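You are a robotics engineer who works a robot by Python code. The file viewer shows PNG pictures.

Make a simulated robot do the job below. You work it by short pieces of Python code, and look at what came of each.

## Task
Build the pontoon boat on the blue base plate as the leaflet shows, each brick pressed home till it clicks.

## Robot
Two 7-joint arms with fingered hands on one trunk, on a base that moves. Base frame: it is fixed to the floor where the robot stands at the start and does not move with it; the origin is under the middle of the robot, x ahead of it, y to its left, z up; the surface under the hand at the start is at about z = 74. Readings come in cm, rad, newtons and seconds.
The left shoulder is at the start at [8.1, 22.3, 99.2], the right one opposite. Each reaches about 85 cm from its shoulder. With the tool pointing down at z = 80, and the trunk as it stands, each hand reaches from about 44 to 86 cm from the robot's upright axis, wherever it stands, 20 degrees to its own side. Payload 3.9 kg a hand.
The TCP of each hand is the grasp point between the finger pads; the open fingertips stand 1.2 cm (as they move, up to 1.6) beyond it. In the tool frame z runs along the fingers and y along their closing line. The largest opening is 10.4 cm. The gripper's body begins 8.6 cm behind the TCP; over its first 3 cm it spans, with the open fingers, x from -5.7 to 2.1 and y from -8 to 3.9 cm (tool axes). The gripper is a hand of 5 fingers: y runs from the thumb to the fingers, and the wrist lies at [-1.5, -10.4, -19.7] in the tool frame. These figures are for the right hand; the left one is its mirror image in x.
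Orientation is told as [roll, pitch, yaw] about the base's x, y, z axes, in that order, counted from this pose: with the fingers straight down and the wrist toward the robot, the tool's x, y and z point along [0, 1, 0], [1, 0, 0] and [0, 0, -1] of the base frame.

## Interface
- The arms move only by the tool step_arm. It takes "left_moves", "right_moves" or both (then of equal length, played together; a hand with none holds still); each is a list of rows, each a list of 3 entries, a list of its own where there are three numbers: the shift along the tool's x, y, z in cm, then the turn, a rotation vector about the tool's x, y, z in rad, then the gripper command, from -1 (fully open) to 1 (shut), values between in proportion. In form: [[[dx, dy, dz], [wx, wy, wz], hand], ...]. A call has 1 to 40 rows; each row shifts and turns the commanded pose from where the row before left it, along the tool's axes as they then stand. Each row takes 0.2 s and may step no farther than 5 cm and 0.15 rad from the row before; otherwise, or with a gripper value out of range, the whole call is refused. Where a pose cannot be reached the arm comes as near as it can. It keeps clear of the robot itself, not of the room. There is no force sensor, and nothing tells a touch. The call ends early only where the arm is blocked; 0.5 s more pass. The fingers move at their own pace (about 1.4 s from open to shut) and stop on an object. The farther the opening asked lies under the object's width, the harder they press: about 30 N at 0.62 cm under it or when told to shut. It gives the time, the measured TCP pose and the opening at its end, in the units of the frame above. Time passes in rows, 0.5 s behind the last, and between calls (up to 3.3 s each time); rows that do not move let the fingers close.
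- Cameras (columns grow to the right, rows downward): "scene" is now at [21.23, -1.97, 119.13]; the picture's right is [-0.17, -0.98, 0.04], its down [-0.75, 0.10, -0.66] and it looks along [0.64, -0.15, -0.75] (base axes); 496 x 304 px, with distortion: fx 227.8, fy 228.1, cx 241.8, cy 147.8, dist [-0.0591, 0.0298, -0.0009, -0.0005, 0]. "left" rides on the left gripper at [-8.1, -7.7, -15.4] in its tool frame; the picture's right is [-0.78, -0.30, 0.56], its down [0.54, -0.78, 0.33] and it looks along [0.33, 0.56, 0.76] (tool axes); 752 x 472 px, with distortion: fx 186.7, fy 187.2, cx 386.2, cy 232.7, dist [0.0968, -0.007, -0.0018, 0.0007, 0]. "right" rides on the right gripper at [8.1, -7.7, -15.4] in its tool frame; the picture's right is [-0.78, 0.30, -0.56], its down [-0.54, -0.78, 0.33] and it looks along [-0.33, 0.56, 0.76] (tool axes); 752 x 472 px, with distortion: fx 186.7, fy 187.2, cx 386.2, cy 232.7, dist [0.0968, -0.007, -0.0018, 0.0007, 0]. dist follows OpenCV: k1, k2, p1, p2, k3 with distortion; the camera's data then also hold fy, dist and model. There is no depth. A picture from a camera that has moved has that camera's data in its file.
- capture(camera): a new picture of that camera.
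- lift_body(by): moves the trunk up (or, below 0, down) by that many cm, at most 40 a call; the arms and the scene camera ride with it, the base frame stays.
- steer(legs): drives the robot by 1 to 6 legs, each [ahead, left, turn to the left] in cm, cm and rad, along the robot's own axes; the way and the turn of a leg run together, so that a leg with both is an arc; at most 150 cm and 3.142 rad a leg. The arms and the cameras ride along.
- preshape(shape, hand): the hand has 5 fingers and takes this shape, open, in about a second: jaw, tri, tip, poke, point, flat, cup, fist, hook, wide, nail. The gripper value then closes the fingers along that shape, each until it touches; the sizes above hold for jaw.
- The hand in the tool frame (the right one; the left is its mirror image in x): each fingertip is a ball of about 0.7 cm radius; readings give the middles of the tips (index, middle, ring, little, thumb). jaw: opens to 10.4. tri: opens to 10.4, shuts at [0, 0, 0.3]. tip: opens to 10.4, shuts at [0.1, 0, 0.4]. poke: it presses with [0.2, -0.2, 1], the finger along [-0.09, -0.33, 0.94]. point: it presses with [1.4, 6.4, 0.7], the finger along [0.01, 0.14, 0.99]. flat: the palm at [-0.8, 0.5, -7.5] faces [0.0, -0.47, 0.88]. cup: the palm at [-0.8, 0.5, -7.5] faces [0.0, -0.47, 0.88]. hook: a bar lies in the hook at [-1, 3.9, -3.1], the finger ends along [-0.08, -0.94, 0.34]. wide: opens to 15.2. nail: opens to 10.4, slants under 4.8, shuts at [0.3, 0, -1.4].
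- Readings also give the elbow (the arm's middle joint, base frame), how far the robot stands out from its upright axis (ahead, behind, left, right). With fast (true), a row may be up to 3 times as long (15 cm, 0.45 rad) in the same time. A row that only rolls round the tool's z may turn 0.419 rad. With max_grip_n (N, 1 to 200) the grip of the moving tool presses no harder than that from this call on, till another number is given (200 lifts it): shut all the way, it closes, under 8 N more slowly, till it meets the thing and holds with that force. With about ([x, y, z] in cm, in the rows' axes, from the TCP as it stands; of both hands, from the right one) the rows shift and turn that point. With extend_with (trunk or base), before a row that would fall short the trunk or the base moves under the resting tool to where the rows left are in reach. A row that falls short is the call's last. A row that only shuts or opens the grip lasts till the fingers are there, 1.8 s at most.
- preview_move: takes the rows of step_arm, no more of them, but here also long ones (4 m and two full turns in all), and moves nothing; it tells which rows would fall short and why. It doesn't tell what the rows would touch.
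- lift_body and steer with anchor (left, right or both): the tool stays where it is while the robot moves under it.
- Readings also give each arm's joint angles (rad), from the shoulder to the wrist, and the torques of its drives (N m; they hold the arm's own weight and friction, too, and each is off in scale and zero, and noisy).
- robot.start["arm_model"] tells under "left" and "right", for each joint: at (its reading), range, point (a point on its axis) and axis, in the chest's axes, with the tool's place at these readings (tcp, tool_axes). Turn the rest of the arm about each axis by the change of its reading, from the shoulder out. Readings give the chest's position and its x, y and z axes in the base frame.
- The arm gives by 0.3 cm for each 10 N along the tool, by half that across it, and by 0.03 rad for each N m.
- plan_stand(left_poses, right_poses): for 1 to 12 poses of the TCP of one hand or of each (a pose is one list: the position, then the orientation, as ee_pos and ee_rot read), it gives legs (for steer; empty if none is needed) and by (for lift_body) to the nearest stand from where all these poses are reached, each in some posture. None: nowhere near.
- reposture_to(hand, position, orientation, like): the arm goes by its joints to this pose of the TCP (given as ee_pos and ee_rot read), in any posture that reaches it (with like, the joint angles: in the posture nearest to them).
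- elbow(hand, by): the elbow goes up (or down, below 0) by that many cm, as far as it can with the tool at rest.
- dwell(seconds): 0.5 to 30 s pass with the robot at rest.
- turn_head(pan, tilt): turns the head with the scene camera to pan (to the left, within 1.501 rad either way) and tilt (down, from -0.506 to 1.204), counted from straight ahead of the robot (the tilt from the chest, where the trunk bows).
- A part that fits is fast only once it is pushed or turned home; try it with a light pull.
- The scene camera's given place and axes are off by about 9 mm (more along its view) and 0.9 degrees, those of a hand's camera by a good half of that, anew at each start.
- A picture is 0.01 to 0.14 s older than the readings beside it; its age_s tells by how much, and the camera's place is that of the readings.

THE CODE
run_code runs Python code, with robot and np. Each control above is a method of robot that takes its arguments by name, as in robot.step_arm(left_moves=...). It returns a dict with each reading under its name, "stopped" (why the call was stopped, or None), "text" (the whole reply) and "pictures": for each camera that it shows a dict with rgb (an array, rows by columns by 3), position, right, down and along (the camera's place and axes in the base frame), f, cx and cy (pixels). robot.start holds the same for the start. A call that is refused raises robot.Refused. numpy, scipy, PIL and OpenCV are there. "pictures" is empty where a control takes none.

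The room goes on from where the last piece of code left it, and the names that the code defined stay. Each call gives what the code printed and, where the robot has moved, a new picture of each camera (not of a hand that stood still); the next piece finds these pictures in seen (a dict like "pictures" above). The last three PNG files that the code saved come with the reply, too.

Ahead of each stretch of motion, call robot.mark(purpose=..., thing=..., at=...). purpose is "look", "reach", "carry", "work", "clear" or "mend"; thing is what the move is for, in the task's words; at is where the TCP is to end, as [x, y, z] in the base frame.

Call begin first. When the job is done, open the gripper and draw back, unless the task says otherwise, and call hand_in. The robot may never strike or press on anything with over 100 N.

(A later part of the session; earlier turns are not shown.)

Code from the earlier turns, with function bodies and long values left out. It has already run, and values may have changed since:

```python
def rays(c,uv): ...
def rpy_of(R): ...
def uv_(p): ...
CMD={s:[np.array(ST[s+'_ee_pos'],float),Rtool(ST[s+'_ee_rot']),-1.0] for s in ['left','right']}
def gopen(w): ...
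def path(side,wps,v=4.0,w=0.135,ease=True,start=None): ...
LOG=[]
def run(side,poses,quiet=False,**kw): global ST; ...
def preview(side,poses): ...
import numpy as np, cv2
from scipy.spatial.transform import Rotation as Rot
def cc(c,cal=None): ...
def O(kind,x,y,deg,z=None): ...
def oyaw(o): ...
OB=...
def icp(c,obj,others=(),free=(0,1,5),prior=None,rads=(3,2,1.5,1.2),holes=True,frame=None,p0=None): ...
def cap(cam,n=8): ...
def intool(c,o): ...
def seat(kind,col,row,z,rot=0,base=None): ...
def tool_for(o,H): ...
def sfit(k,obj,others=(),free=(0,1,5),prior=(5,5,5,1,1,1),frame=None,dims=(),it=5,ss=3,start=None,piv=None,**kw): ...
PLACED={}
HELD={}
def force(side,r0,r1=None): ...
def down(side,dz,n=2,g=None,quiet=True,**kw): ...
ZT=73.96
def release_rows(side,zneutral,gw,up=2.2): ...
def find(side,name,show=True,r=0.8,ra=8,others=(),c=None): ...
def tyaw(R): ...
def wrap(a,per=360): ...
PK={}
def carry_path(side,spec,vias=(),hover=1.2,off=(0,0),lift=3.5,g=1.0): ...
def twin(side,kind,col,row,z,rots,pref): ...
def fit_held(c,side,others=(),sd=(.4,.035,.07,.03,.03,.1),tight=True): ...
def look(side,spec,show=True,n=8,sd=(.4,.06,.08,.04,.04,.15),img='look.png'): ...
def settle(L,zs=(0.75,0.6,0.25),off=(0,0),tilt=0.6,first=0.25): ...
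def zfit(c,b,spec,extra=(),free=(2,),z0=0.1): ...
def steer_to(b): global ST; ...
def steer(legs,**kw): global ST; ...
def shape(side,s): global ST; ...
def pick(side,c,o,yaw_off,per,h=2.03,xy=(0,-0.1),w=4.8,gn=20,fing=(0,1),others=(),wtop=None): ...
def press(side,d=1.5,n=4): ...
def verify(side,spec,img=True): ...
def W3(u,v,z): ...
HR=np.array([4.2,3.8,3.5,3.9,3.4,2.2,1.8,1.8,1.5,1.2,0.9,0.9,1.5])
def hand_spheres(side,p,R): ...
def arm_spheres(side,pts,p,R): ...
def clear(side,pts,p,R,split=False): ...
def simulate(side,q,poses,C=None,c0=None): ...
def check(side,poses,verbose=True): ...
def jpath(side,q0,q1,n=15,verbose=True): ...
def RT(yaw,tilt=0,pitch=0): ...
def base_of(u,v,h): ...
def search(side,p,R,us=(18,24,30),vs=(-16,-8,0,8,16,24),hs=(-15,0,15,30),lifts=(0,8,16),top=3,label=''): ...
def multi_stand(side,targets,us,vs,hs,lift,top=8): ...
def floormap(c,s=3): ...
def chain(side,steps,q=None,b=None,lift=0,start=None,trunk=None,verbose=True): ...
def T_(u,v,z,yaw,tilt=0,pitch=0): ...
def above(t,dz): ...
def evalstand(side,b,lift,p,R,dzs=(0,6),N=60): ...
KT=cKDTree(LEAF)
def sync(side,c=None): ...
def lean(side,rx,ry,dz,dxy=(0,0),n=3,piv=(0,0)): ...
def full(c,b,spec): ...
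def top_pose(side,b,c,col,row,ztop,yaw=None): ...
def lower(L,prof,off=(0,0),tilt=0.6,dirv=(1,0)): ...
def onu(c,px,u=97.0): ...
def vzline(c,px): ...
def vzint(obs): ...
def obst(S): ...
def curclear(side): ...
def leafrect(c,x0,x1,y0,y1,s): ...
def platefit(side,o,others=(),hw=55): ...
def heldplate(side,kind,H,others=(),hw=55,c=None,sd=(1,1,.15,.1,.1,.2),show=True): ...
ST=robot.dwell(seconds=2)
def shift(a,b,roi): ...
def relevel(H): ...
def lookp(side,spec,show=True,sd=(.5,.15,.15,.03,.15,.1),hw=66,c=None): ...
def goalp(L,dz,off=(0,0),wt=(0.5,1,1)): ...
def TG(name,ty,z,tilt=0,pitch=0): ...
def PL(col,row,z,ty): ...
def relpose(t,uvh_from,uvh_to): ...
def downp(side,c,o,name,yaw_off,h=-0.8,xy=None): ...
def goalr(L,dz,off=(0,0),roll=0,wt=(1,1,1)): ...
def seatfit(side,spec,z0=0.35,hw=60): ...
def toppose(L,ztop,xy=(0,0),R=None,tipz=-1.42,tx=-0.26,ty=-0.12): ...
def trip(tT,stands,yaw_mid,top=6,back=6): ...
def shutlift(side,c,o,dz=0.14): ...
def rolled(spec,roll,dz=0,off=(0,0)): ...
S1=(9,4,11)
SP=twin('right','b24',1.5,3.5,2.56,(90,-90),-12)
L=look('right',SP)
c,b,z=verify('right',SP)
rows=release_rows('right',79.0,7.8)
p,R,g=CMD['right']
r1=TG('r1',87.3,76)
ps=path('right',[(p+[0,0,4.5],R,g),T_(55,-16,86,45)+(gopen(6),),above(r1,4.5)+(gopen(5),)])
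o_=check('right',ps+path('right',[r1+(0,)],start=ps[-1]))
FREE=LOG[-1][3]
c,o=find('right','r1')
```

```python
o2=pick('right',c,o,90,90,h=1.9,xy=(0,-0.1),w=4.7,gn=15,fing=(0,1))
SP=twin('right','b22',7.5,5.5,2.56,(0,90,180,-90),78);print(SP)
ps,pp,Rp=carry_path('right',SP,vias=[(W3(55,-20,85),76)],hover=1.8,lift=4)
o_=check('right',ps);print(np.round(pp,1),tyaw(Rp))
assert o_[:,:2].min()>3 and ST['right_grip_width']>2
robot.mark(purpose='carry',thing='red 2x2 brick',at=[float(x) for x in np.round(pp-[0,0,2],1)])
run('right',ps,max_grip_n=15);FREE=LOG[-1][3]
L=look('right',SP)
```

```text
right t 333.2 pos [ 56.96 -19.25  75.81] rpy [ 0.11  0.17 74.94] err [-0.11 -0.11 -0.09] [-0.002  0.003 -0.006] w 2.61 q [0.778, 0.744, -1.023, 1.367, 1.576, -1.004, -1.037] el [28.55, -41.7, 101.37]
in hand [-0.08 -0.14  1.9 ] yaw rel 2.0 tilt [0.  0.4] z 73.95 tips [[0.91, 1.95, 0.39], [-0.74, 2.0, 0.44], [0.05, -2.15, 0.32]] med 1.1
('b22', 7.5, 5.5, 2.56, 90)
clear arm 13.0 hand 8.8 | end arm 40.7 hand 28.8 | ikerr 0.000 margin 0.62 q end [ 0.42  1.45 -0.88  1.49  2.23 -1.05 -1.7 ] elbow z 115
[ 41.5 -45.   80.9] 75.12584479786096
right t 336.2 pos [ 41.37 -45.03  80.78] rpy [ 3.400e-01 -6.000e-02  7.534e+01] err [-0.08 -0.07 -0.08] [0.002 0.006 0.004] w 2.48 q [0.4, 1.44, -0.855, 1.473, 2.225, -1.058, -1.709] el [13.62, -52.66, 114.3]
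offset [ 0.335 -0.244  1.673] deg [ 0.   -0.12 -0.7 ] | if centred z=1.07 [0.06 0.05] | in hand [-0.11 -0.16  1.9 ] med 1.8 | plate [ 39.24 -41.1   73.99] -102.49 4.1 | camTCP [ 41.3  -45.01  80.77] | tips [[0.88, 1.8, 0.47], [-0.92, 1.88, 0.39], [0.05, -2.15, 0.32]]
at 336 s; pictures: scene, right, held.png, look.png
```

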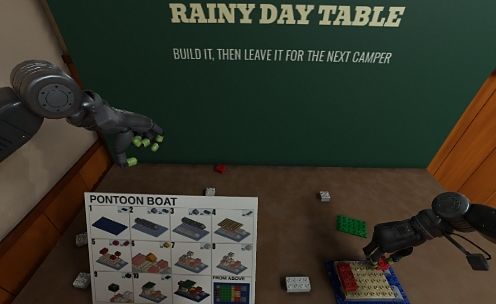

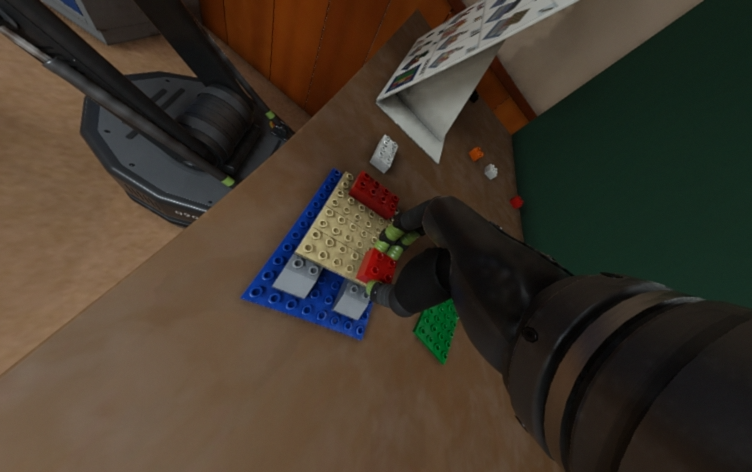

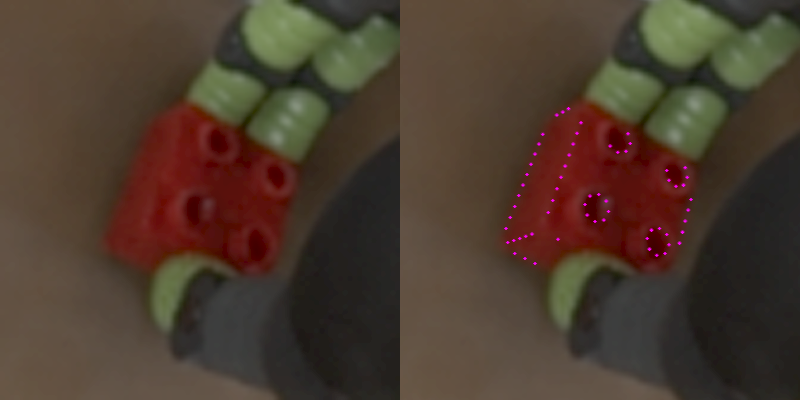

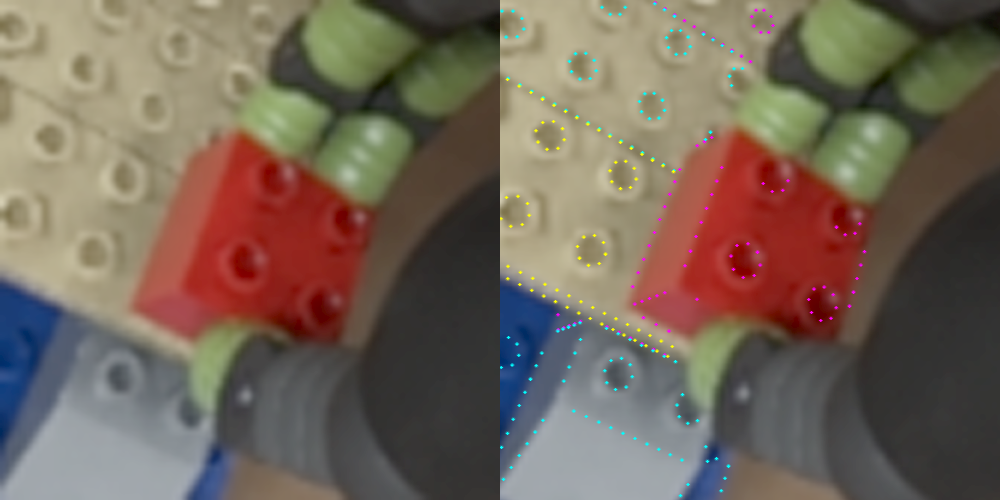

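```python
settle(L,zs=(1.1,0.7,0.45,0.25),first=0.2)
print(force('right',FREE)[0]);L=look('right',SP)
```

```text
right t 337.4 pos [ 41.63 -44.81  79.41] rpy [-0.17 -0.23 75.92] err [-0.13 -0.12 -0.03] [ 0.002 -0.004  0.002] w 2.48 q [0.396, 1.405, -0.859, 1.449, 2.206, -1.049, -1.724] el [13.78, -52.28, 113.51]
[-0.1  0.7 -1.5]
offset [-0.023  0.046  0.35 ] deg [ 0.86 -0.21 -0.12] | if centred z=0.42 [0.01 0.01] | in hand [-0.13 -0.18  1.9 ] med 2.2 | plate [ 39.25 -41.19  74.08] -102.6 4.1 | camTCP [ 41.63 -44.8   79.54] | tips [[0.88, 1.8, 0.47], [-0.92, 1.88, 0.39], [0.05, -2.15, 0.32]]
at 337 s; pictures: scene, right, look.png
```

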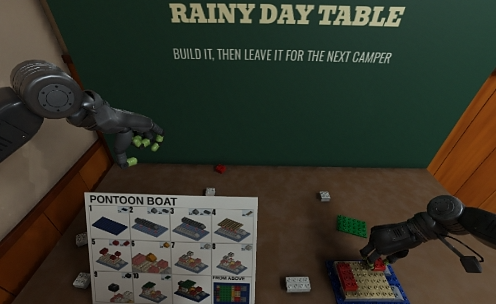

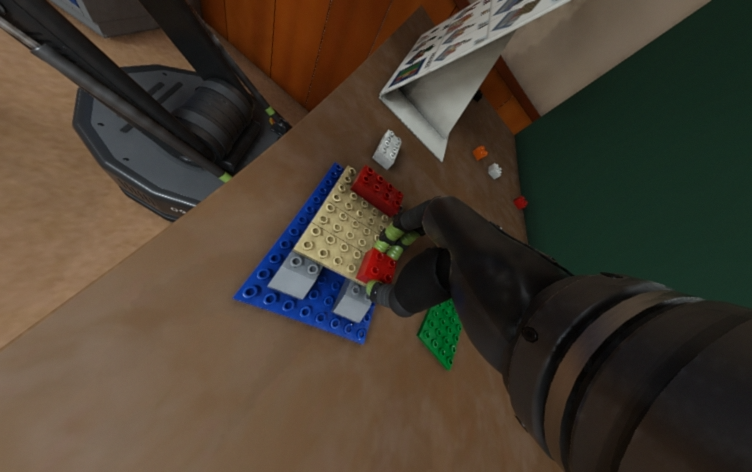

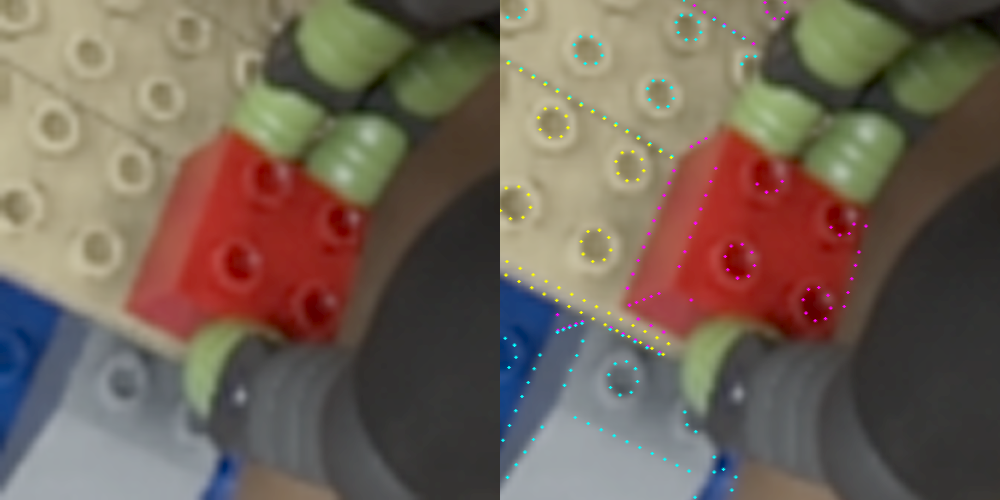

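```python
robot.mark(purpose='work',thing='red 2x2 brick',at=[float(x) for x in np.round(CMD['right'][0]-[0,0,0.3],1)])
press('right',1.45)
c,b,z=verify('right',SP);full(c,b,SP)
```

```text
right t 338.8 pos [ 41.63 -44.77  78.94] rpy [-0.29 -0.23 76.03] err [-0.13 -0.08  0.95] [ 0.001 -0.006  0.004] w 2.16 q [0.442, 1.393, -0.922, 1.426, 2.218, -1.04, -1.747] el [14.0, -52.56, 113.15]
F [  4.4   1.5 -15.7] z (array([0.109]), np.float64(2.5)) z,tilt (array([ 0.117,  0.01 , -0.008]), np.float64(2.5)) in hand [-0.13 -0.2   1.77] tips [[0.72, 1.78, 0.44], [-1.07, 1.82, 0.34], [-0.1, -2.23, 0.26]] plate [ 39.32 -41.16  74.03] -102.54
  free fit [0.005 0.027 0.082] [ 0.45 -0.81 -0.15] corner z (LN,LF,RN,RF) [0.05 0.07 0.09 0.12] cost 0.442
at 339 s; pictures: scene, right, left, look.png
```

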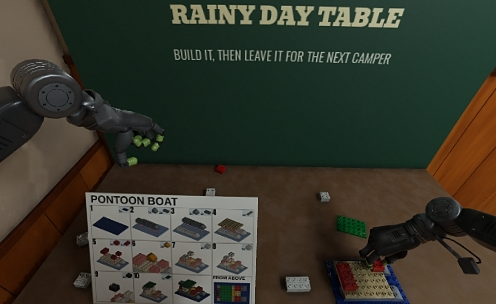

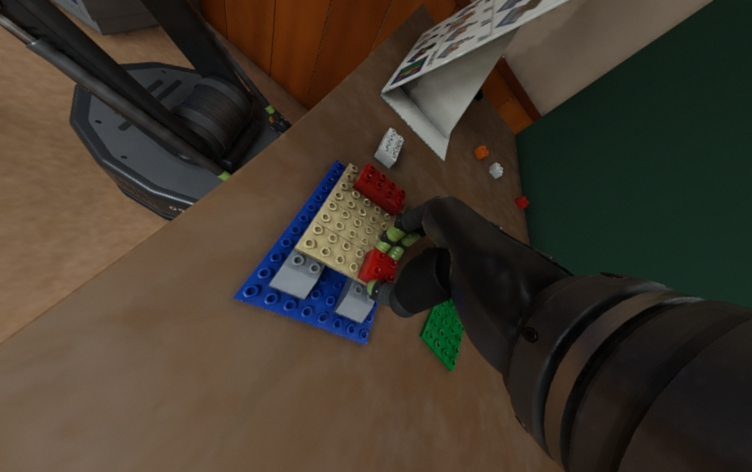

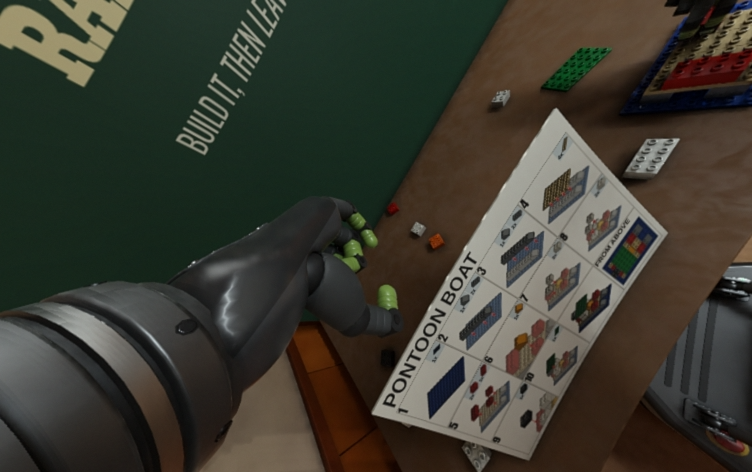

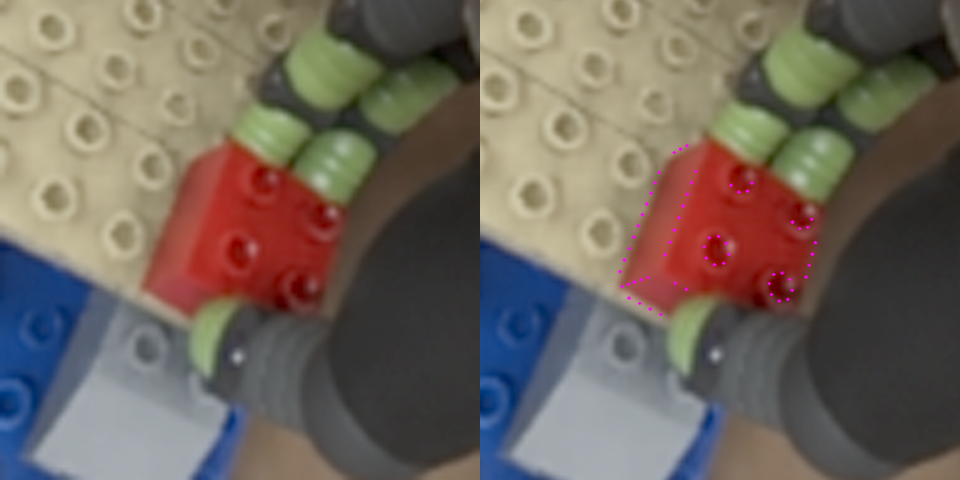

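```python
down('right',0.55,n=2,quiet=False)
c,b,z=verify('right',SP);full(c,b,SP)
```

```text
right t 339.4 pos [ 41.64 -44.72  78.86] rpy [-0.46 -0.23 75.97] err [-0.12 -0.03  1.42] [ 0.001 -0.009  0.003] w 2.2 q [0.442, 1.389, -0.92, 1.421, 2.217, -1.04, -1.749] el [14.38, -52.38, 113.35]
F [  7.4   1.2 -26.7] z (array([0.103]), np.float64(2.4)) z,tilt (array([ 0.116,  0.015, -0.018]), np.float64(2.2)) in hand [-0.12 -0.23  1.69] tips [[0.72, 1.78, 0.44], [-1.07, 1.82, 0.34], [-0.1, -2.23, 0.26]] plate [ 39.29 -41.09  74.09] -102.63
  free fit [0.019 0.026 0.101] [ 0.72 -0.65 -0.1 ] corner z (LN,LF,RN,RF) [0.06 0.1  0.1  0.14] cost 0.397
at 339 s; pictures: scene, look.png
```

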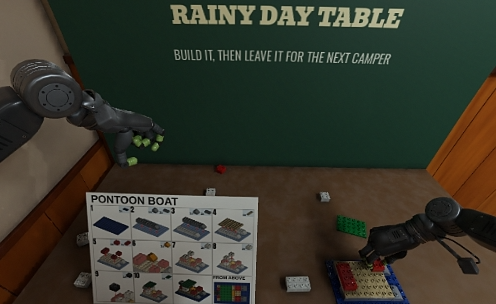

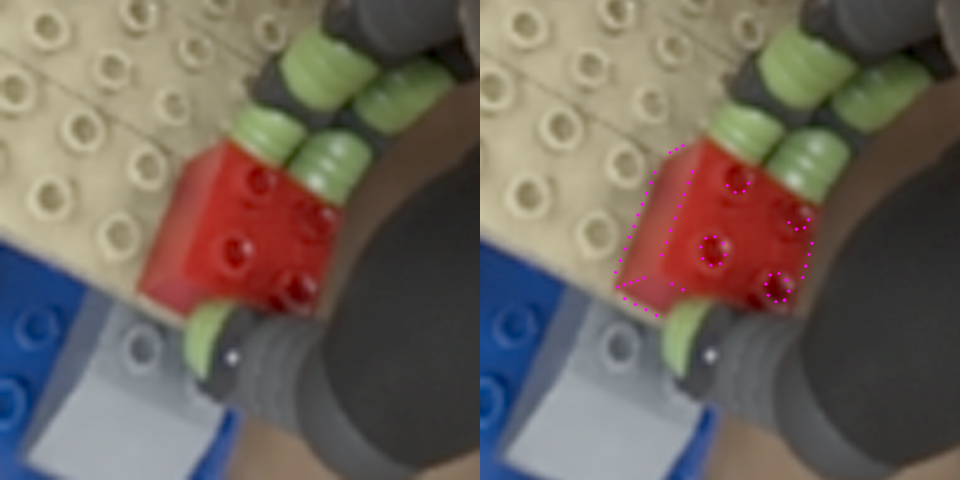

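```python
PLACED['r1']=SP;OB.pop('r1')
robot.mark(purpose='clear',thing='red 2x2 brick',at=[float(x) for x in np.round(CMD['right'][0]+[0,0,8],1)])
rows=release_rows('right',78.9,4.7);p,R,g=rows[-1]
ps=rows+path('right',[(p+[0,0,4],R,g),(p+[4,0,9],R,g)],start=rows[-1]);run('right',ps)
c,b,z=verify('right',SP);full(c,b,SP);print('r24',end='');full(c,b,PLACED['r24']);print(zfit(c,b,PLACED['r24']),zfit(c,b,PLACED['t1']))
```

```text
right t 342.7 pos [ 45.49 -44.77  88.34] rpy [-0.29 -0.17 75.92] err [-0.27 -0.08 -0.06] [ 0.    -0.005  0.002] w 4.73 q [0.599, 1.415, -0.794, 1.471, 2.128, -1.248, -1.529] el [14.86, -52.69, 114.95]
F [ 2.   1.5 -1. ] z (array([0.094]), np.float64(3.9)) z,tilt (array([0.094, 0.011, 0.015]), np.float64(3.9)) in hand [ 3.61 -1.25 11.11] tips [[0.84, 2.93, 0.36], [-0.91, 2.92, 0.36], [0.04, -3.12, 0.25]] plate [ 39.42 -41.37  74.  ] -102.66
  free fit [-0.018  0.038  0.113] [ 1.18  0.77 -0.1 ] corner z (LN,LF,RN,RF) [0.1  0.17 0.06 0.12] cost 0.709
r24  free fit [0.    0.024 0.02 ] [ 0.21 -0.27  0.23] corner z (LN,LF,RN,RF) [0.   0.02 0.02 0.04] cost 0.437
(array([0.052]), np.float64(2.5)) (array([-0.022]), np.float64(4.7))
at 343 s; pictures: scene, right, left, look.png
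```

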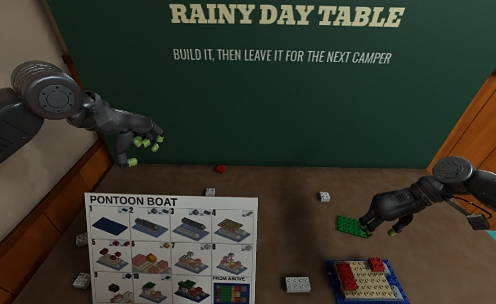

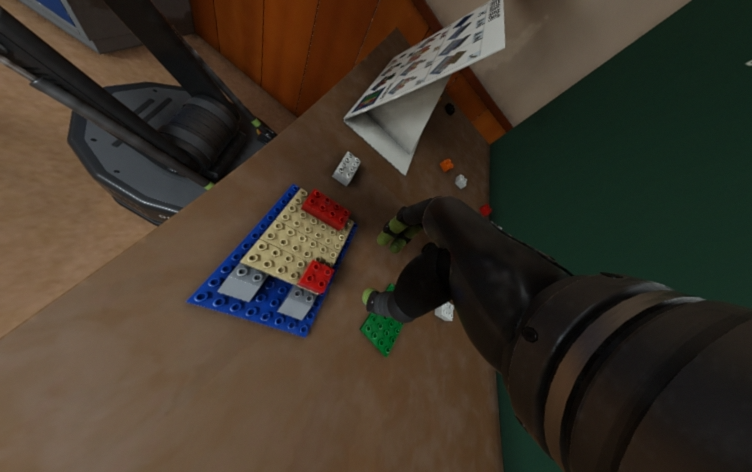

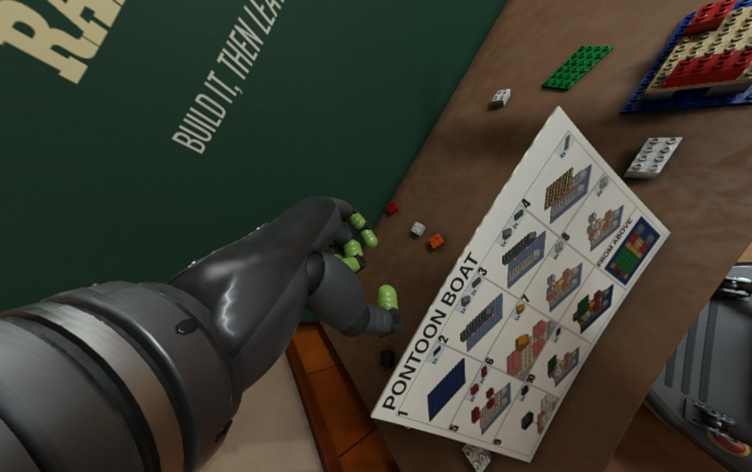

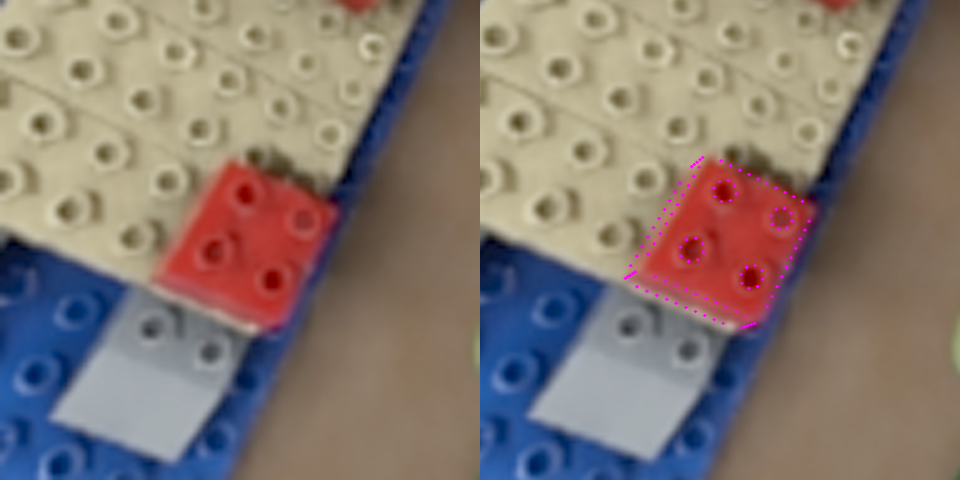

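```python
def obst(S):
    sh=S.shape[:-1];P=S.reshape(-1,3);u=0.975*P[:,0]-0.22*P[:,1];v=0.22*P[:,0]+0.975*P[:,1]
    return np.minimum(np.minimum(KT.query(P)[0],97.6-u),np.where(P[:,2]>89,69.3,67.3)-v).reshape(sh)
sync('right')
tR=TG('r2',59.5,75.6,-30);u,v=uv_(tR[0])
print(np.round(obst(hand_spheres('right',*tR)[None])-HR,1))
pr=PL(7.5,1.5,4.3,90);pr=(pr[0],RT(tyaw(pr[1]),-30))
p,R,g=CMD['right']
for S2 in [(25,-6,40),(28,-4,35),(28,0,30),(25,-10,42),(28,-8,32)]:
    print(S2)
    pre=[T_(58,-32,94,75)]
    st=[('pre',pre),('base',S2),('in',[T_(84,2,90,62,-22),above(tR,7),tR]),('out',[above(tR,5),T_(82,-2,90,70,-30),T_(72,-14,92,95,-30)]),('base',S1),('pl',[above(pr,6),pr])]
    chain('right',st);w,q=chain('left',[('base',S2)],verbose=False);print('left',w[0])
```

```text
[[12.1  9.2  6.6  3.1  1.  17.7 18.6 16.5  6.1  2.   1.1  4.1 -0. ]]
(25, -6, 40)
pre 4 arm 36.6 hand 26.3 err 0.000 margin 0.75/0.77 [ 0.73  1.4  -0.75  1.51  2.03 -1.24 -1.18] elz 115
base (25, -6, 40) clear 4.1 tcp uv [ 85. -14.] 94 yaw 104
in 14 arm 5.7 hand -0.0 err 0.000 margin 0.56/0.90 [ 0.88  0.5  -1.06  1.04  0.29 -0.81  0.27] elz 101
out 13 arm 12.1 hand -0.0 err 0.000 margin 0.07/0.07 [ 0.56  1.91 -1.19  2.44  0.34 -0.28  0.37] elz 128
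base (9, 4, 11) clear 14.6 tcp uv [ 46. -26.] 92 yaw 66
pl 7 arm 36.7 hand 21.7 err 0.000 margin 0.13/0.67 [ 0.49  1.72 -1.47  1.84  0.16  0.43  0.02] elz 122
left 7.140595708588469
(28, -4, 35)
pre 4 arm 36.6 hand 26.3 err 0.000 margin 0.75/0.77 [ 0.73  1.4  -0.75  1.51  2.03 -1.24 -1.18] elz 115
base (28, -4, 35) clear 2.9 tcp uv [ 87. -17.] 94 yaw 99
in 13 arm 4.6 hand -0.0 err 0.000 margin 0.50/0.87 [ 0.86  0.46 -1.1   1.14  0.25 -0.86  0.3 ] elz 100
out 13 arm 12.1 hand -0.0 err 0.000 margin 0.03/0.03 [ 0.55  1.88 -1.17  2.48  0.39 -0.31  0.26] elz 127
base (9, 4, 11) clear 13.4 tcp uv [ 45. -23.] 92 yaw 71
pl 7 arm 35.5 hand 19.7 err 0.000 margin 0.08/0.67 [ 0.35  1.73 -1.35  1.84  0.23  0.43 -0.03] elz 123
left 7.147115863802146
(28, 0, 30)
pre 4 arm 36.6 hand 26.3 err 0.000 margin 0.75/0.77 [ 0.73  1.4  -0.75  1.51  2.03 -1.24 -1.18] elz 115
base (28, 0, 30) clear 5.2 tcp uv [ 86. -18.] 94 yaw 94
in 13 arm 6.7 hand -0.0 err 0.000 margin 0.51/0.85 [ 0.86  0.45 -1.1   1.16  0.28 -0.83  0.22] elz 100
out 13 arm 12.1 hand -0.0 err 0.000 margin 0.10/0.10 [ 0.5   1.89 -1.1   2.42  0.71 -0.19 -0.09] elz 128
base (9, 4, 11) clear 13.5 tcp uv [ 46. -24.] 92 yaw 76
pl 7 arm 35.9 hand 20.1 err 0.000 margin 0.14/0.67 [-0.09  1.76 -0.99  1.84  0.46  0.46 -0.23] elz 124
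left 7.147115863802146
(25, -10, 42)
pre 4 arm 36.6 hand 26.3 err 0.000 margin 0.75/0.77 [ 0.73  1.4  -0.75  1.51  2.03 -1.24 -1.18] elz 115
base (25, -10, 42) clear 3.5 tcp uv [ 86. -16.] 94 yaw 106
in 14 arm 5.2 hand -0.0 err 0.000 margin 0.59/0.83 [ 0.93  0.43 -1.08  0.93  0.29 -0.8   0.29] elz 101
out 13 arm 12.1 hand -0.0 err 0.000 margin 0.05/0.05 [ 0.56  1.82 -1.12  2.46  0.4  -0.43  0.36] elz 125
base (9, 4, 11) clear 14.2 tcp uv [ 47. -24.] 92 yaw 64
pl 7 arm 34.4 hand 19.7 err 0.000 margin 0.09/0.67 [ 0.45  1.72 -1.44  1.84  0.18  0.43  0.  ] elz 122
left 7.1446846444116225
(28, -8, 32)
pre 4 arm 36.6 hand 26.3 err 0.000 margin 0.75/0.77 [ 0.73  1.4  -0.75  1.51  2.03 -1.24 -1.18] elz 115
base (28, -8, 32) clear 4.2 tcp uv [ 87. -24.] 94 yaw 96
in 15 arm 5.5 hand -0.0 err 0.000 margin 0.57/0.66 [ 0.96  0.26 -1.15  0.9   0.27 -0.8   0.26] elz 101
out 13 arm 12.1 hand -0.0 err 0.000 margin 0.05/0.05 [ 0.66  1.61 -1.1   2.46  0.66 -0.56  0.01] elz 120
base (9, 4, 11) clear 10.4 tcp uv [ 48. -17.] 92 yaw 74
pl 8 arm 30.0 hand 13.9 err 0.000 margin 0.07/0.67 [-0.34  1.8  -0.8   1.84  0.63  0.5  -0.36] elz 125
left 7.147115863802146
at 343 s; pictures: none, as the robot has not moved
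```

```python
print(HR)
tR=TG('r2',59.5,75.6,-38);print(np.round(obst(hand_spheres('right',*tR)[None])-HR,1))
pr=PL(7.5,1.5,4.3,90);pr=(pr[0],RT(tyaw(pr[1]),-38))
for S2,S3 in [((28,0,30),(0,-20,10)),((28,0,30),(2,-24,20)),((27,2,32),(-2,-16,15)),((27,2,32),(4,-28,15))]:
    print(S2,S3)
    pre=[T_(56,-32,92,65,-10)]
    st=[('pre',pre),('base',S2),('in',[T_(86,3,88,60,-34),above(tR,7),tR]),('out',[above(tR,4),T_(88,4,86,70,-38),T_(84,-8,90,90,-38)]),('base',S3),('pl',[above(pr,6),pr])]
    chain('right',st);w,q=chain('left',[('base',S2),('base',S3)],verbose=False);print('left',w[0])
```

```text
[4.2 3.8 3.5 3.9 3.4 2.2 1.8 1.8 1.5 1.2 0.9 0.9 1.5]
[[14.2 10.9  7.9  4.   1.8 16.4 17.1 18.1  6.5  2.3  1.1  4.1  0.7]]
(28, 0, 30) (0, -20, 10)
pre 5 arm 37.9 hand 26.1 err 0.000 margin 0.71/0.71 [ 0.53  1.64 -0.81  1.8   2.05 -0.72 -1.09] elz 121
base (28, 0, 30) clear 8.7 tcp uv [ 84. -19.] 92 yaw 84
in 13 arm 11.7 hand 0.7 err 0.000 margin 0.43/0.80 [ 0.77  0.39 -1.    1.18  0.03 -0.88  0.21] elz 98
out 9 arm 12.2 hand 0.7 err 0.000 margin 0.41/0.41 [ 0.57  1.45 -0.95  2.11  0.74 -0.48 -0.25] elz 115
base (0, -20, 10) clear 11.9 tcp uv [ 50. -47.] 90 yaw 70
pl 7 arm 43.7 hand 28.9 err 0.000 margin 0.29/0.49 [ 0.47  1.14 -1.11  2.02  0.56 -0.38 -0.47] elz 106
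left 7.147115863802146
(28, 0, 30) (2, -24, 20)
pre 5 arm 37.9 hand 26.1 err 0.000 margin 0.71/0.71 [ 0.53  1.64 -0.81  1.8   2.05 -0.72 -1.09] elz 121
base (28, 0, 30) clear 8.7 tcp uv [ 84. -19.] 92 yaw 84
in 13 arm 11.7 hand 0.7 err 0.000 margin 0.43/0.80 [ 0.77  0.39 -1.    1.18  0.03 -0.88  0.21] elz 98
out 9 arm 12.2 hand 0.7 err 0.000 margin 0.41/0.41 [ 0.57  1.45 -0.95  2.11  0.74 -0.48 -0.25] elz 115
base (2, -24, 20) clear 11.9 tcp uv [ 56. -42.] 90 yaw 80
pl 7 arm 43.7 hand 28.9 err 0.000 margin 0.15/0.33 [ 0.24  1.24 -1.02  2.19  0.01 -0.49  0.11] elz 108
left 7.147115863802146
(27, 2, 32) (-2, -16, 15)
pre 5 arm 37.9 hand 26.1 err 0.000 margin 0.71/0.71 [ 0.53  1.64 -0.81  1.8   2.05 -0.72 -1.09] elz 121
base (27, 2, 32) clear 9.2 tcp uv [ 84. -15.] 92 yaw 86
in 12 arm 10.8 hand 0.7 err 0.000 margin 0.45/0.89 [ 0.73  0.48 -0.96  1.23  0.05 -0.87  0.2 ] elz 98
out 9 arm 11.3 hand 0.7 err 0.000 margin 0.42/0.42 [ 0.49  1.56 -0.92  2.09  0.75 -0.36 -0.21] elz 118
base (-2, -16, 15) clear 11.9 tcp uv [ 50. -42.] 90 yaw 73
pl 6 arm 43.7 hand 28.9 err 0.000 margin 0.34/0.52 [ 0.36  1.32 -1.05  1.99  0.57 -0.21 -0.41] elz 111
left 7.147115863802146
(27, 2, 32) (4, -28, 15)
pre 5 arm 37.9 hand 26.1 err 0.000 margin 0.71/0.71 [ 0.53  1.64 -0.81  1.8   2.05 -0.72 -1.09] elz 121
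base (27, 2, 32) clear 9.2 tcp uv [ 84. -15.] 92 yaw 86
in 12 arm 10.8 hand 0.7 err 0.000 margin 0.45/0.89 [ 0.73  0.48 -0.96  1.23  0.05 -0.87  0.2 ] elz 98
out 9 arm 11.3 hand 0.7 err 0.000 margin 0.42/0.42 [ 0.49  1.56 -0.92  2.09  0.75 -0.36 -0.21] elz 118
base (4, -28, 15) clear 11.9 tcp uv [ 56. -54.] 90 yaw 73
pl 9 arm 43.7 hand 28.9 err 0.000 margin 0.13/0.33 [ 0.34  1.02 -1.07  2.18  0.14 -0.64 -0.12] elz 102
left 7.1457034902761
at 343 s; pictures: none, as the robot has not moved
```

```python
robot.mark(purpose='reach',thing='red 2x2 brick',at=[float(x) for x in np.round(tR[0],1)])
shape('right','tip')
run('right',path('right',[T_(56,-32,92,65,-10)+(gopen(4.5),)]),max_grip_n=10)
steer([steer_to(base_of(27,0,31))]);sync('right')
hov=(tR[0]+[0,0,7]+(W3(-2,0,0)-W3(0,0,0)),tR[1])
ps=path('right',[T_(86,3,88,60,-32)+(gopen(4.5),),hov+(gopen(4.5),)]);o_=check('right',ps)
preview('right',ps+path('right',[tR+(0,)],start=ps[-1]))
assert o_[:,:2].min()>2
run('right',ps);curclear('right');FREE=LOG[-1][3]
c,o=find('right','r2');print(np.round(intool(c,o)[0],2),c['tips'][[0,1,2,3,4]].tolist())
```

```text
[[0.02, 5.47, 0.4], [-0.87, -0.4, -4.46], [-2.48, -0.67, -5.67], [-3.54, -0.8, -6.15], [0.02, -5.88, 0.22]] 9.49
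right t 345.1 pos [ 47.7  -43.49  91.94] rpy [-9.63  0.06 52.08] err [ 0.09  0.07 -0.06] [ 0.003  0.006 -0.004] w 4.69 q [0.525, 1.637, -0.81, 1.803, 2.039, -0.723, -1.077] el [11.13, -53.69, 120.82]
steer stopped: None base [26.8  -6.27] 18.2 uv [27.5 -0.2]
left t 347.4 pos [ 73.17  21.34 109.2 ] rpy [ -0.06   0.06 -24.69] err [-0.72  0.15  0.2 ] [-0.     0.001  0.001] w 4.14 q [1.433, 0.66, -1.047, 1.665, 1.351, -1.365, 0.187] el [40.84, 42.0, 115.87]
right t 347.4 pos [ 77.49 -35.97  91.97] rpy [-9.8   0.11 72.19] err [-0.38  0.48 -0.03] [-0.001  0.004  0.003] w 4.4 q [0.525, 1.637, -0.81, 1.805, 2.039, -0.724, -1.08] el [46.13, -57.4, 120.58]
clear arm 13.1 hand 2.7 | end arm 13.1 hand 2.7 | ikerr 0.000 margin 0.47 q end [ 0.81  0.49 -0.97  1.42  0.13 -1.09  0.17] elbow z 99
14 rows: every row is in reach
right t 350.6 pos [92.78 -7.89 82.78] rpy [-38.04   0.    46.93] err [0.27 0.05 0.18] [-0.001 -0.001  0.002] w 4.4 q [0.817, 0.494, -0.979, 1.415, 0.133, -1.077, 0.168] el [60.65, -33.26, 99.4]
now clear arm 12.9 hand 2.5
r2 [94.66 -8.36 73.96] 47.1 med 1.3 rms 0.28
[3.99 0.99 7.98] [[0.0, 3.0, 0.39], [-0.91, -0.28, -4.76], [-2.42, -0.65, -5.51], [-3.54, -0.8, -6.15], [0.0, -3.04, 0.33]]
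at 351 s; pictures: scene, right, left, find.png
```

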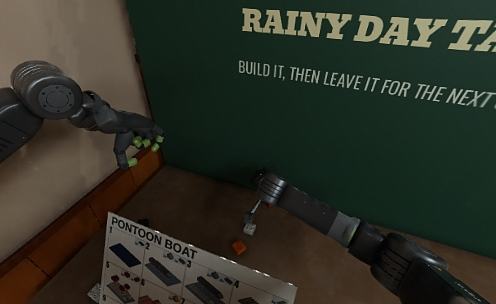

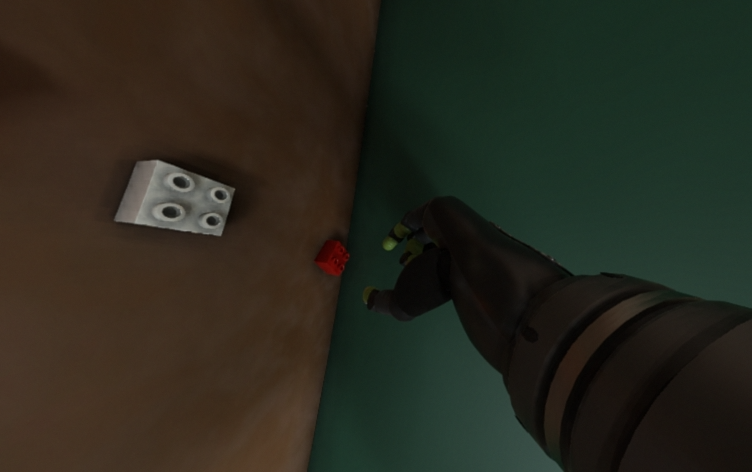

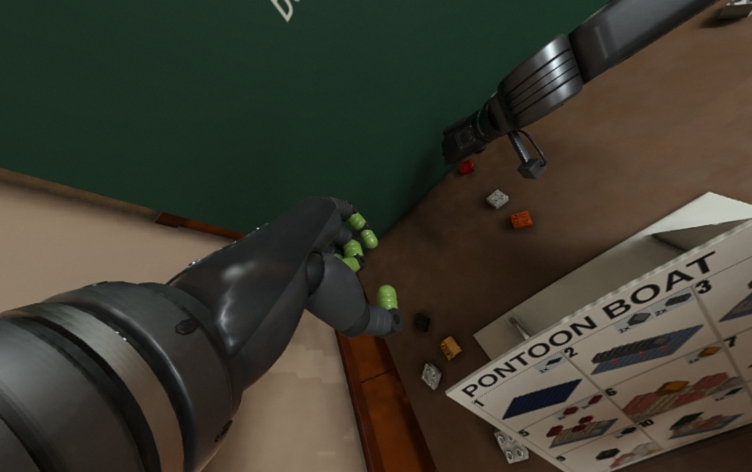

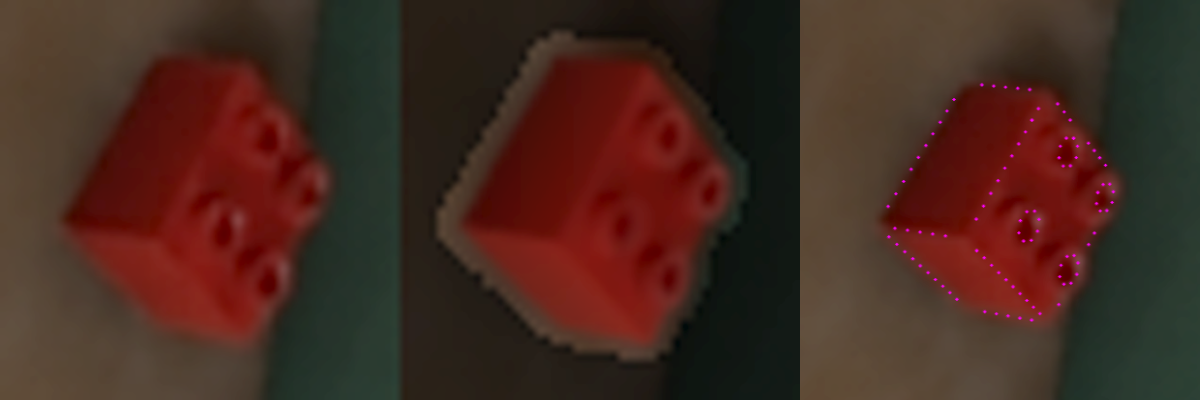

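```python
k=cc(c);im=c['rgb'].astype(float);W=[]
for y in list(range(120,230,15))+list(range(290,400,15)):
    row=im[y,280:420];f=np.convolve(row[:,0]-row[:,1],np.ones(3)/3,'same');xs=np.where((f[:-1]>0)&(f[1:]<=0))[0]
    if len(xs):
        x=xs[0];x=280+x+f[x]/(f[x]-f[x+1]);d=rays(k,np.array([[x,y]]))[0];P=k['position']+d*(ZT-k['position'][2])/d[2];W.append(uv_(P))
print(np.round(W,1).tolist(),'brick',uv_(o[1]))
o2,S=sfit(k,o,(),free=(0,1,2,5),prior=[1,1,.5,1,1,.2],it=9);print('free z',o2[1],oyaw(o2))
ow,_=find('right','w2',c=c,show=False)[1],0
def grasp_tilt(side,c,o,yaw_off,per,tilt,hz=1.5,tipmid=(0.0,-0.08,0.36)):
    cy=np.degrees(rpy_of(c['tR']))[2];my=np.degrees(rpy_of(CMD[side][1]))[2]
    dy=wrap(oyaw(o)+yaw_off-cy,per);Rg=RT(my+dy,tilt)
    return CMD[side][0]+(o[1]+[0,0,hz]-Rg@np.array(tipmid))-c['tp'],Rg
pg,Rg=grasp_tilt('right',c,o,0,90,-42);print(pg,np.degrees(rpy_of(Rg)))
print(np.round(obst(hand_spheres('right',pg,Rg)[None])-HR,1),np.round(hand_spheres('right',pg,Rg)[:,2]-HR-ZT,1))
```

```text
[[98.5, 34.7], [98.5, 32.3], [98.4, 29.8], [98.4, 27.3], [98.4, 24.9], [98.3, 22.4], [98.3, 20.0], [98.2, 17.6], [98.1, 7.9], [98.0, 5.9], [98.0, 3.9], [97.9, 2.0], [97.8, 0.2], [97.8, -1.6], [97.8, -3.3], [97.8, -5.0]] brick [94.13189107 12.67229596]
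free z [94.74980484 -8.39408489 73.88113978] 46.766048545403706
w2 [81.75 -2.52 74.01] -15.5 med 2.8 rms 0.4
[94.35722127 -8.20624693 75.62313224] [-42.           0.          46.84570235]
[[15.3 11.8  8.7  4.6  2.3 15.7 16.3 18.3  6.9  2.6  1.2  4.2  1.2]] [13.1 10.4  8.1  5.1  3.9  6.   9.  11.2  3.5  2.6  0.5  0.5  6. ]
at 351 s; pictures: none, as the robot has not moved
```

```python
g=gopen(4.5)
run('right',path('right',[(pg+[0,0,2.8],Rg,g),(pg,Rg,g)],v=2.5))
print(force('right',FREE)[0]);c,o=find('right','r2',r=0.5)
print('tips in brick',np.round((c['tp']+c['tips']@c['tR'].T-o[1])@o[2],2)[[0,4]])
```

```text
right t 351.9 pos [94.25 -8.09 75.6 ] rpy [-42.11   0.11  46.81] err [-0.11  0.12 -0.02] [-0.003 -0.    -0.001] w 4.4 q [0.766, 0.393, -1.012, 1.152, -0.059, -0.885, 0.248] el [59.44, -30.7, 97.54]
[-4.  -1.   1.8]
r2 [94.61 -8.36 73.95] 48.9 med 1.4 rms 0.35
tips in brick [[ 2.96  0.12  1.25]
 [-3.07  0.36  1.31]]
at 352 s; pictures: scene, right, find.png
```

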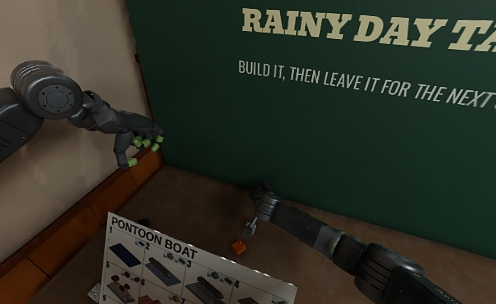

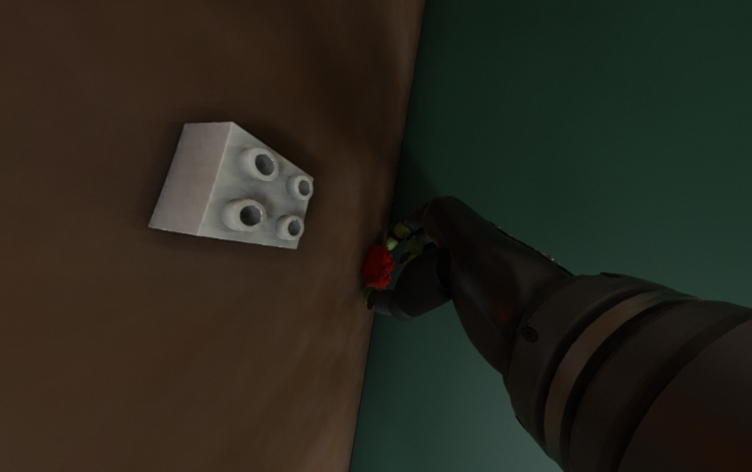

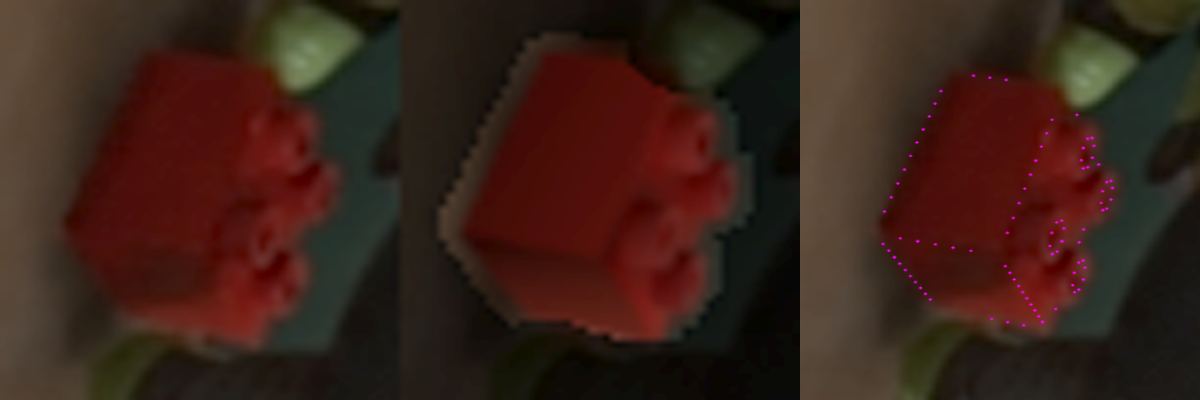

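```python
p,R,g=CMD['right'];p1=p+o[2]@[0.03,-0.2,0.2]
run('right',[(p1,R,g),(p1,R,1.0)],max_grip_n=10)
c2=cap('right');k=cc(c2);o2,m=icp(k,o,(),rads=(2,1.5,1.2))
o2,S=sfit(k,O(o2[0],o2[1][0],o2[1][1],oyaw(o2)),(),free=range(6),prior=[1,1,.025,.01,.01,.2],it=7);HELD['right']=intool(c2,o2);T=np.array(ST['right_fingertips'])
PK['right']=dict(H=HELD['right'],tips=T,c=c2,kind='b22',fing=[0])
print(np.round(HELD['right'][0],2),np.round(o2[1],2),oyaw(o2),'tips in brick',np.round((c2['tp']+T@c2['tR'].T-o2[1])@o2[2],2)[[0,4]].tolist(),ST['right_grip_width'])
SP=min([('b22',7.5,1.5,2.56,r) for r in (0,90,180,-90)],key=lambda s:abs(wrap(np.degrees(rpy_of(tool_for(seat(*s),HELD['right'])[1]))[2]-78)));print(SP)
pr=tool_for(seat(*SP),HELD['right']);print(np.round(np.degrees(rpy_of(pr[1])),1))
cur=(p1,R)
st=[('out',[(p1+[-1,0.2,3],R),T_(88,4,85,70,-42),T_(83,-6,88,92,-42)]),('base',(-1,-18,10)),('pl',[above(pr,5),above(pr,2)])]
chain('right',st)
```

```text
right t 353.6 pos [94.46 -8.25 75.82] rpy [-42.11   0.11  46.81] err [-0.07  0.07 -0.  ] [-0.003 -0.    -0.001] w 2.85 q [0.771, 0.394, -1.009, 1.15, -0.051, -0.881, 0.241] el [59.5, -30.09, 97.68]
[1.   0.13 1.44] [94.71 -8.31 73.94] 46.50678788021087 tips in brick [[1.86, -0.01, 1.49], [-2.25, 0.06, 1.55]] 2.85
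('b22', 7.5, 1.5, 2.56, 180)
[-42.4   0.   77.7]
out 9 arm 11.5 hand 1.5 err 0.000 margin 0.42/0.42 [ 0.53  1.41 -0.98  2.1   0.47 -0.45 -0.09] elz 114
base (-1, -18, 10) clear 13.4 tcp uv [ 49. -43.] 88 yaw 71
pl 6 arm 44.5 hand 29.2 err 0.000 margin 0.34/0.47 [ 0.51  1.25 -1.15  2.04  0.47 -0.27 -0.39] elz 109
at 354 s; pictures: scene, right
```

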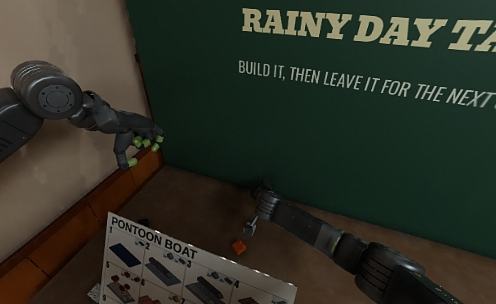

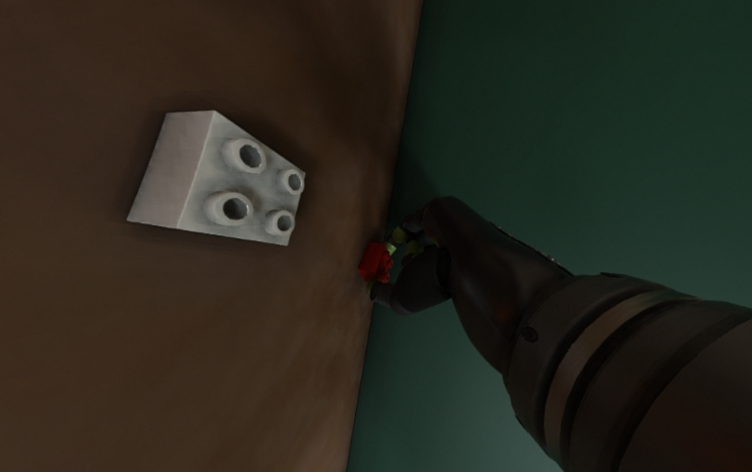

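```python
robot.mark(purpose='carry',thing='red 2x2 brick',at=[float(x) for x in np.round(pr[0],1)])
ps=path('right',[(p_,R_,1.0) for p_,R_ in st[0][1]],v=3.5,w=0.12)
ok=run('right',ps,max_grip_n=10);assert ok and ST['right_grip_width']>2
steer([steer_to(base_of(-1,-18,10))]);sync('right')
c=cap('right');oh,Sh=fit_held(c,'right',sd=(.3,.1,.1,.04,.15,.1));HELD['right']=intool(c,oh);print(np.round(HELD['right'][0],2),np.round(np.degrees(Rot.from_matrix(oh[2]).as_euler('xyz')),1),Sh.med)
pr=tool_for(seat(*SP),HELD['right']);print(np.round(np.degrees(rpy_of(pr[1])),1))
pr=(pr[0],RT(np.degrees(rpy_of(pr[1]))[2],np.clip(np.degrees(rpy_of(pr[1]))[0],-45,-35)))
ps=path('right',[above(pr,5)+(1,),above(pr,2)+(1,)],v=3);o_=check('right',ps);preview('right',ps)
```

```text
right t 356.7 pos [ 79.72 -24.21  88.07] rpy [-41.94   0.29  79.41] err [ 0.04 -0.08  0.07] [-0.005  0.002  0.002] w 2.83 q [0.536, 1.391, -0.988, 2.094, 0.463, -0.463, -0.089] el [49.85, -55.27, 113.59]
steer stopped: None base [ -5.59 -17.13] -2.9 uv [ -1.7 -17.9]
left t 359.1 pos [ 48.19  -8.4  109.06] rpy [ -0.17   0.06 -45.72] err [-0.04 -0.01  0.06] [-0.001  0.003  0.001] w 4.14 q [1.435, 0.658, -1.047, 1.667, 1.351, -1.367, 0.188] el [24.89, 22.21, 115.92]
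right t 359.1 pos [ 38.03 -53.07  87.58] rpy [-41.88   0.17  58.33] err [ 0.66 -0.29 -0.42] [-0.001  0.003  0.001] w 2.83 q [0.532, 1.384, -0.988, 2.089, 0.457, -0.461, -0.087] el [-1.71, -71.81, 113.32]
[1.02 0.12 1.45] [ 0.5  0.7 58.4] 1.6735976927201497
[-42.5  -0.6  77.2]
clear arm 44.5 hand 29.2 | end arm 44.5 hand 29.2 | ikerr 0.000 margin 0.35 q end [ 0.52  1.23 -1.15  2.04  0.45 -0.3  -0.37] elbow z 109
7 rows: every row is in reach
at 359 s; pictures: scene, right, left
```

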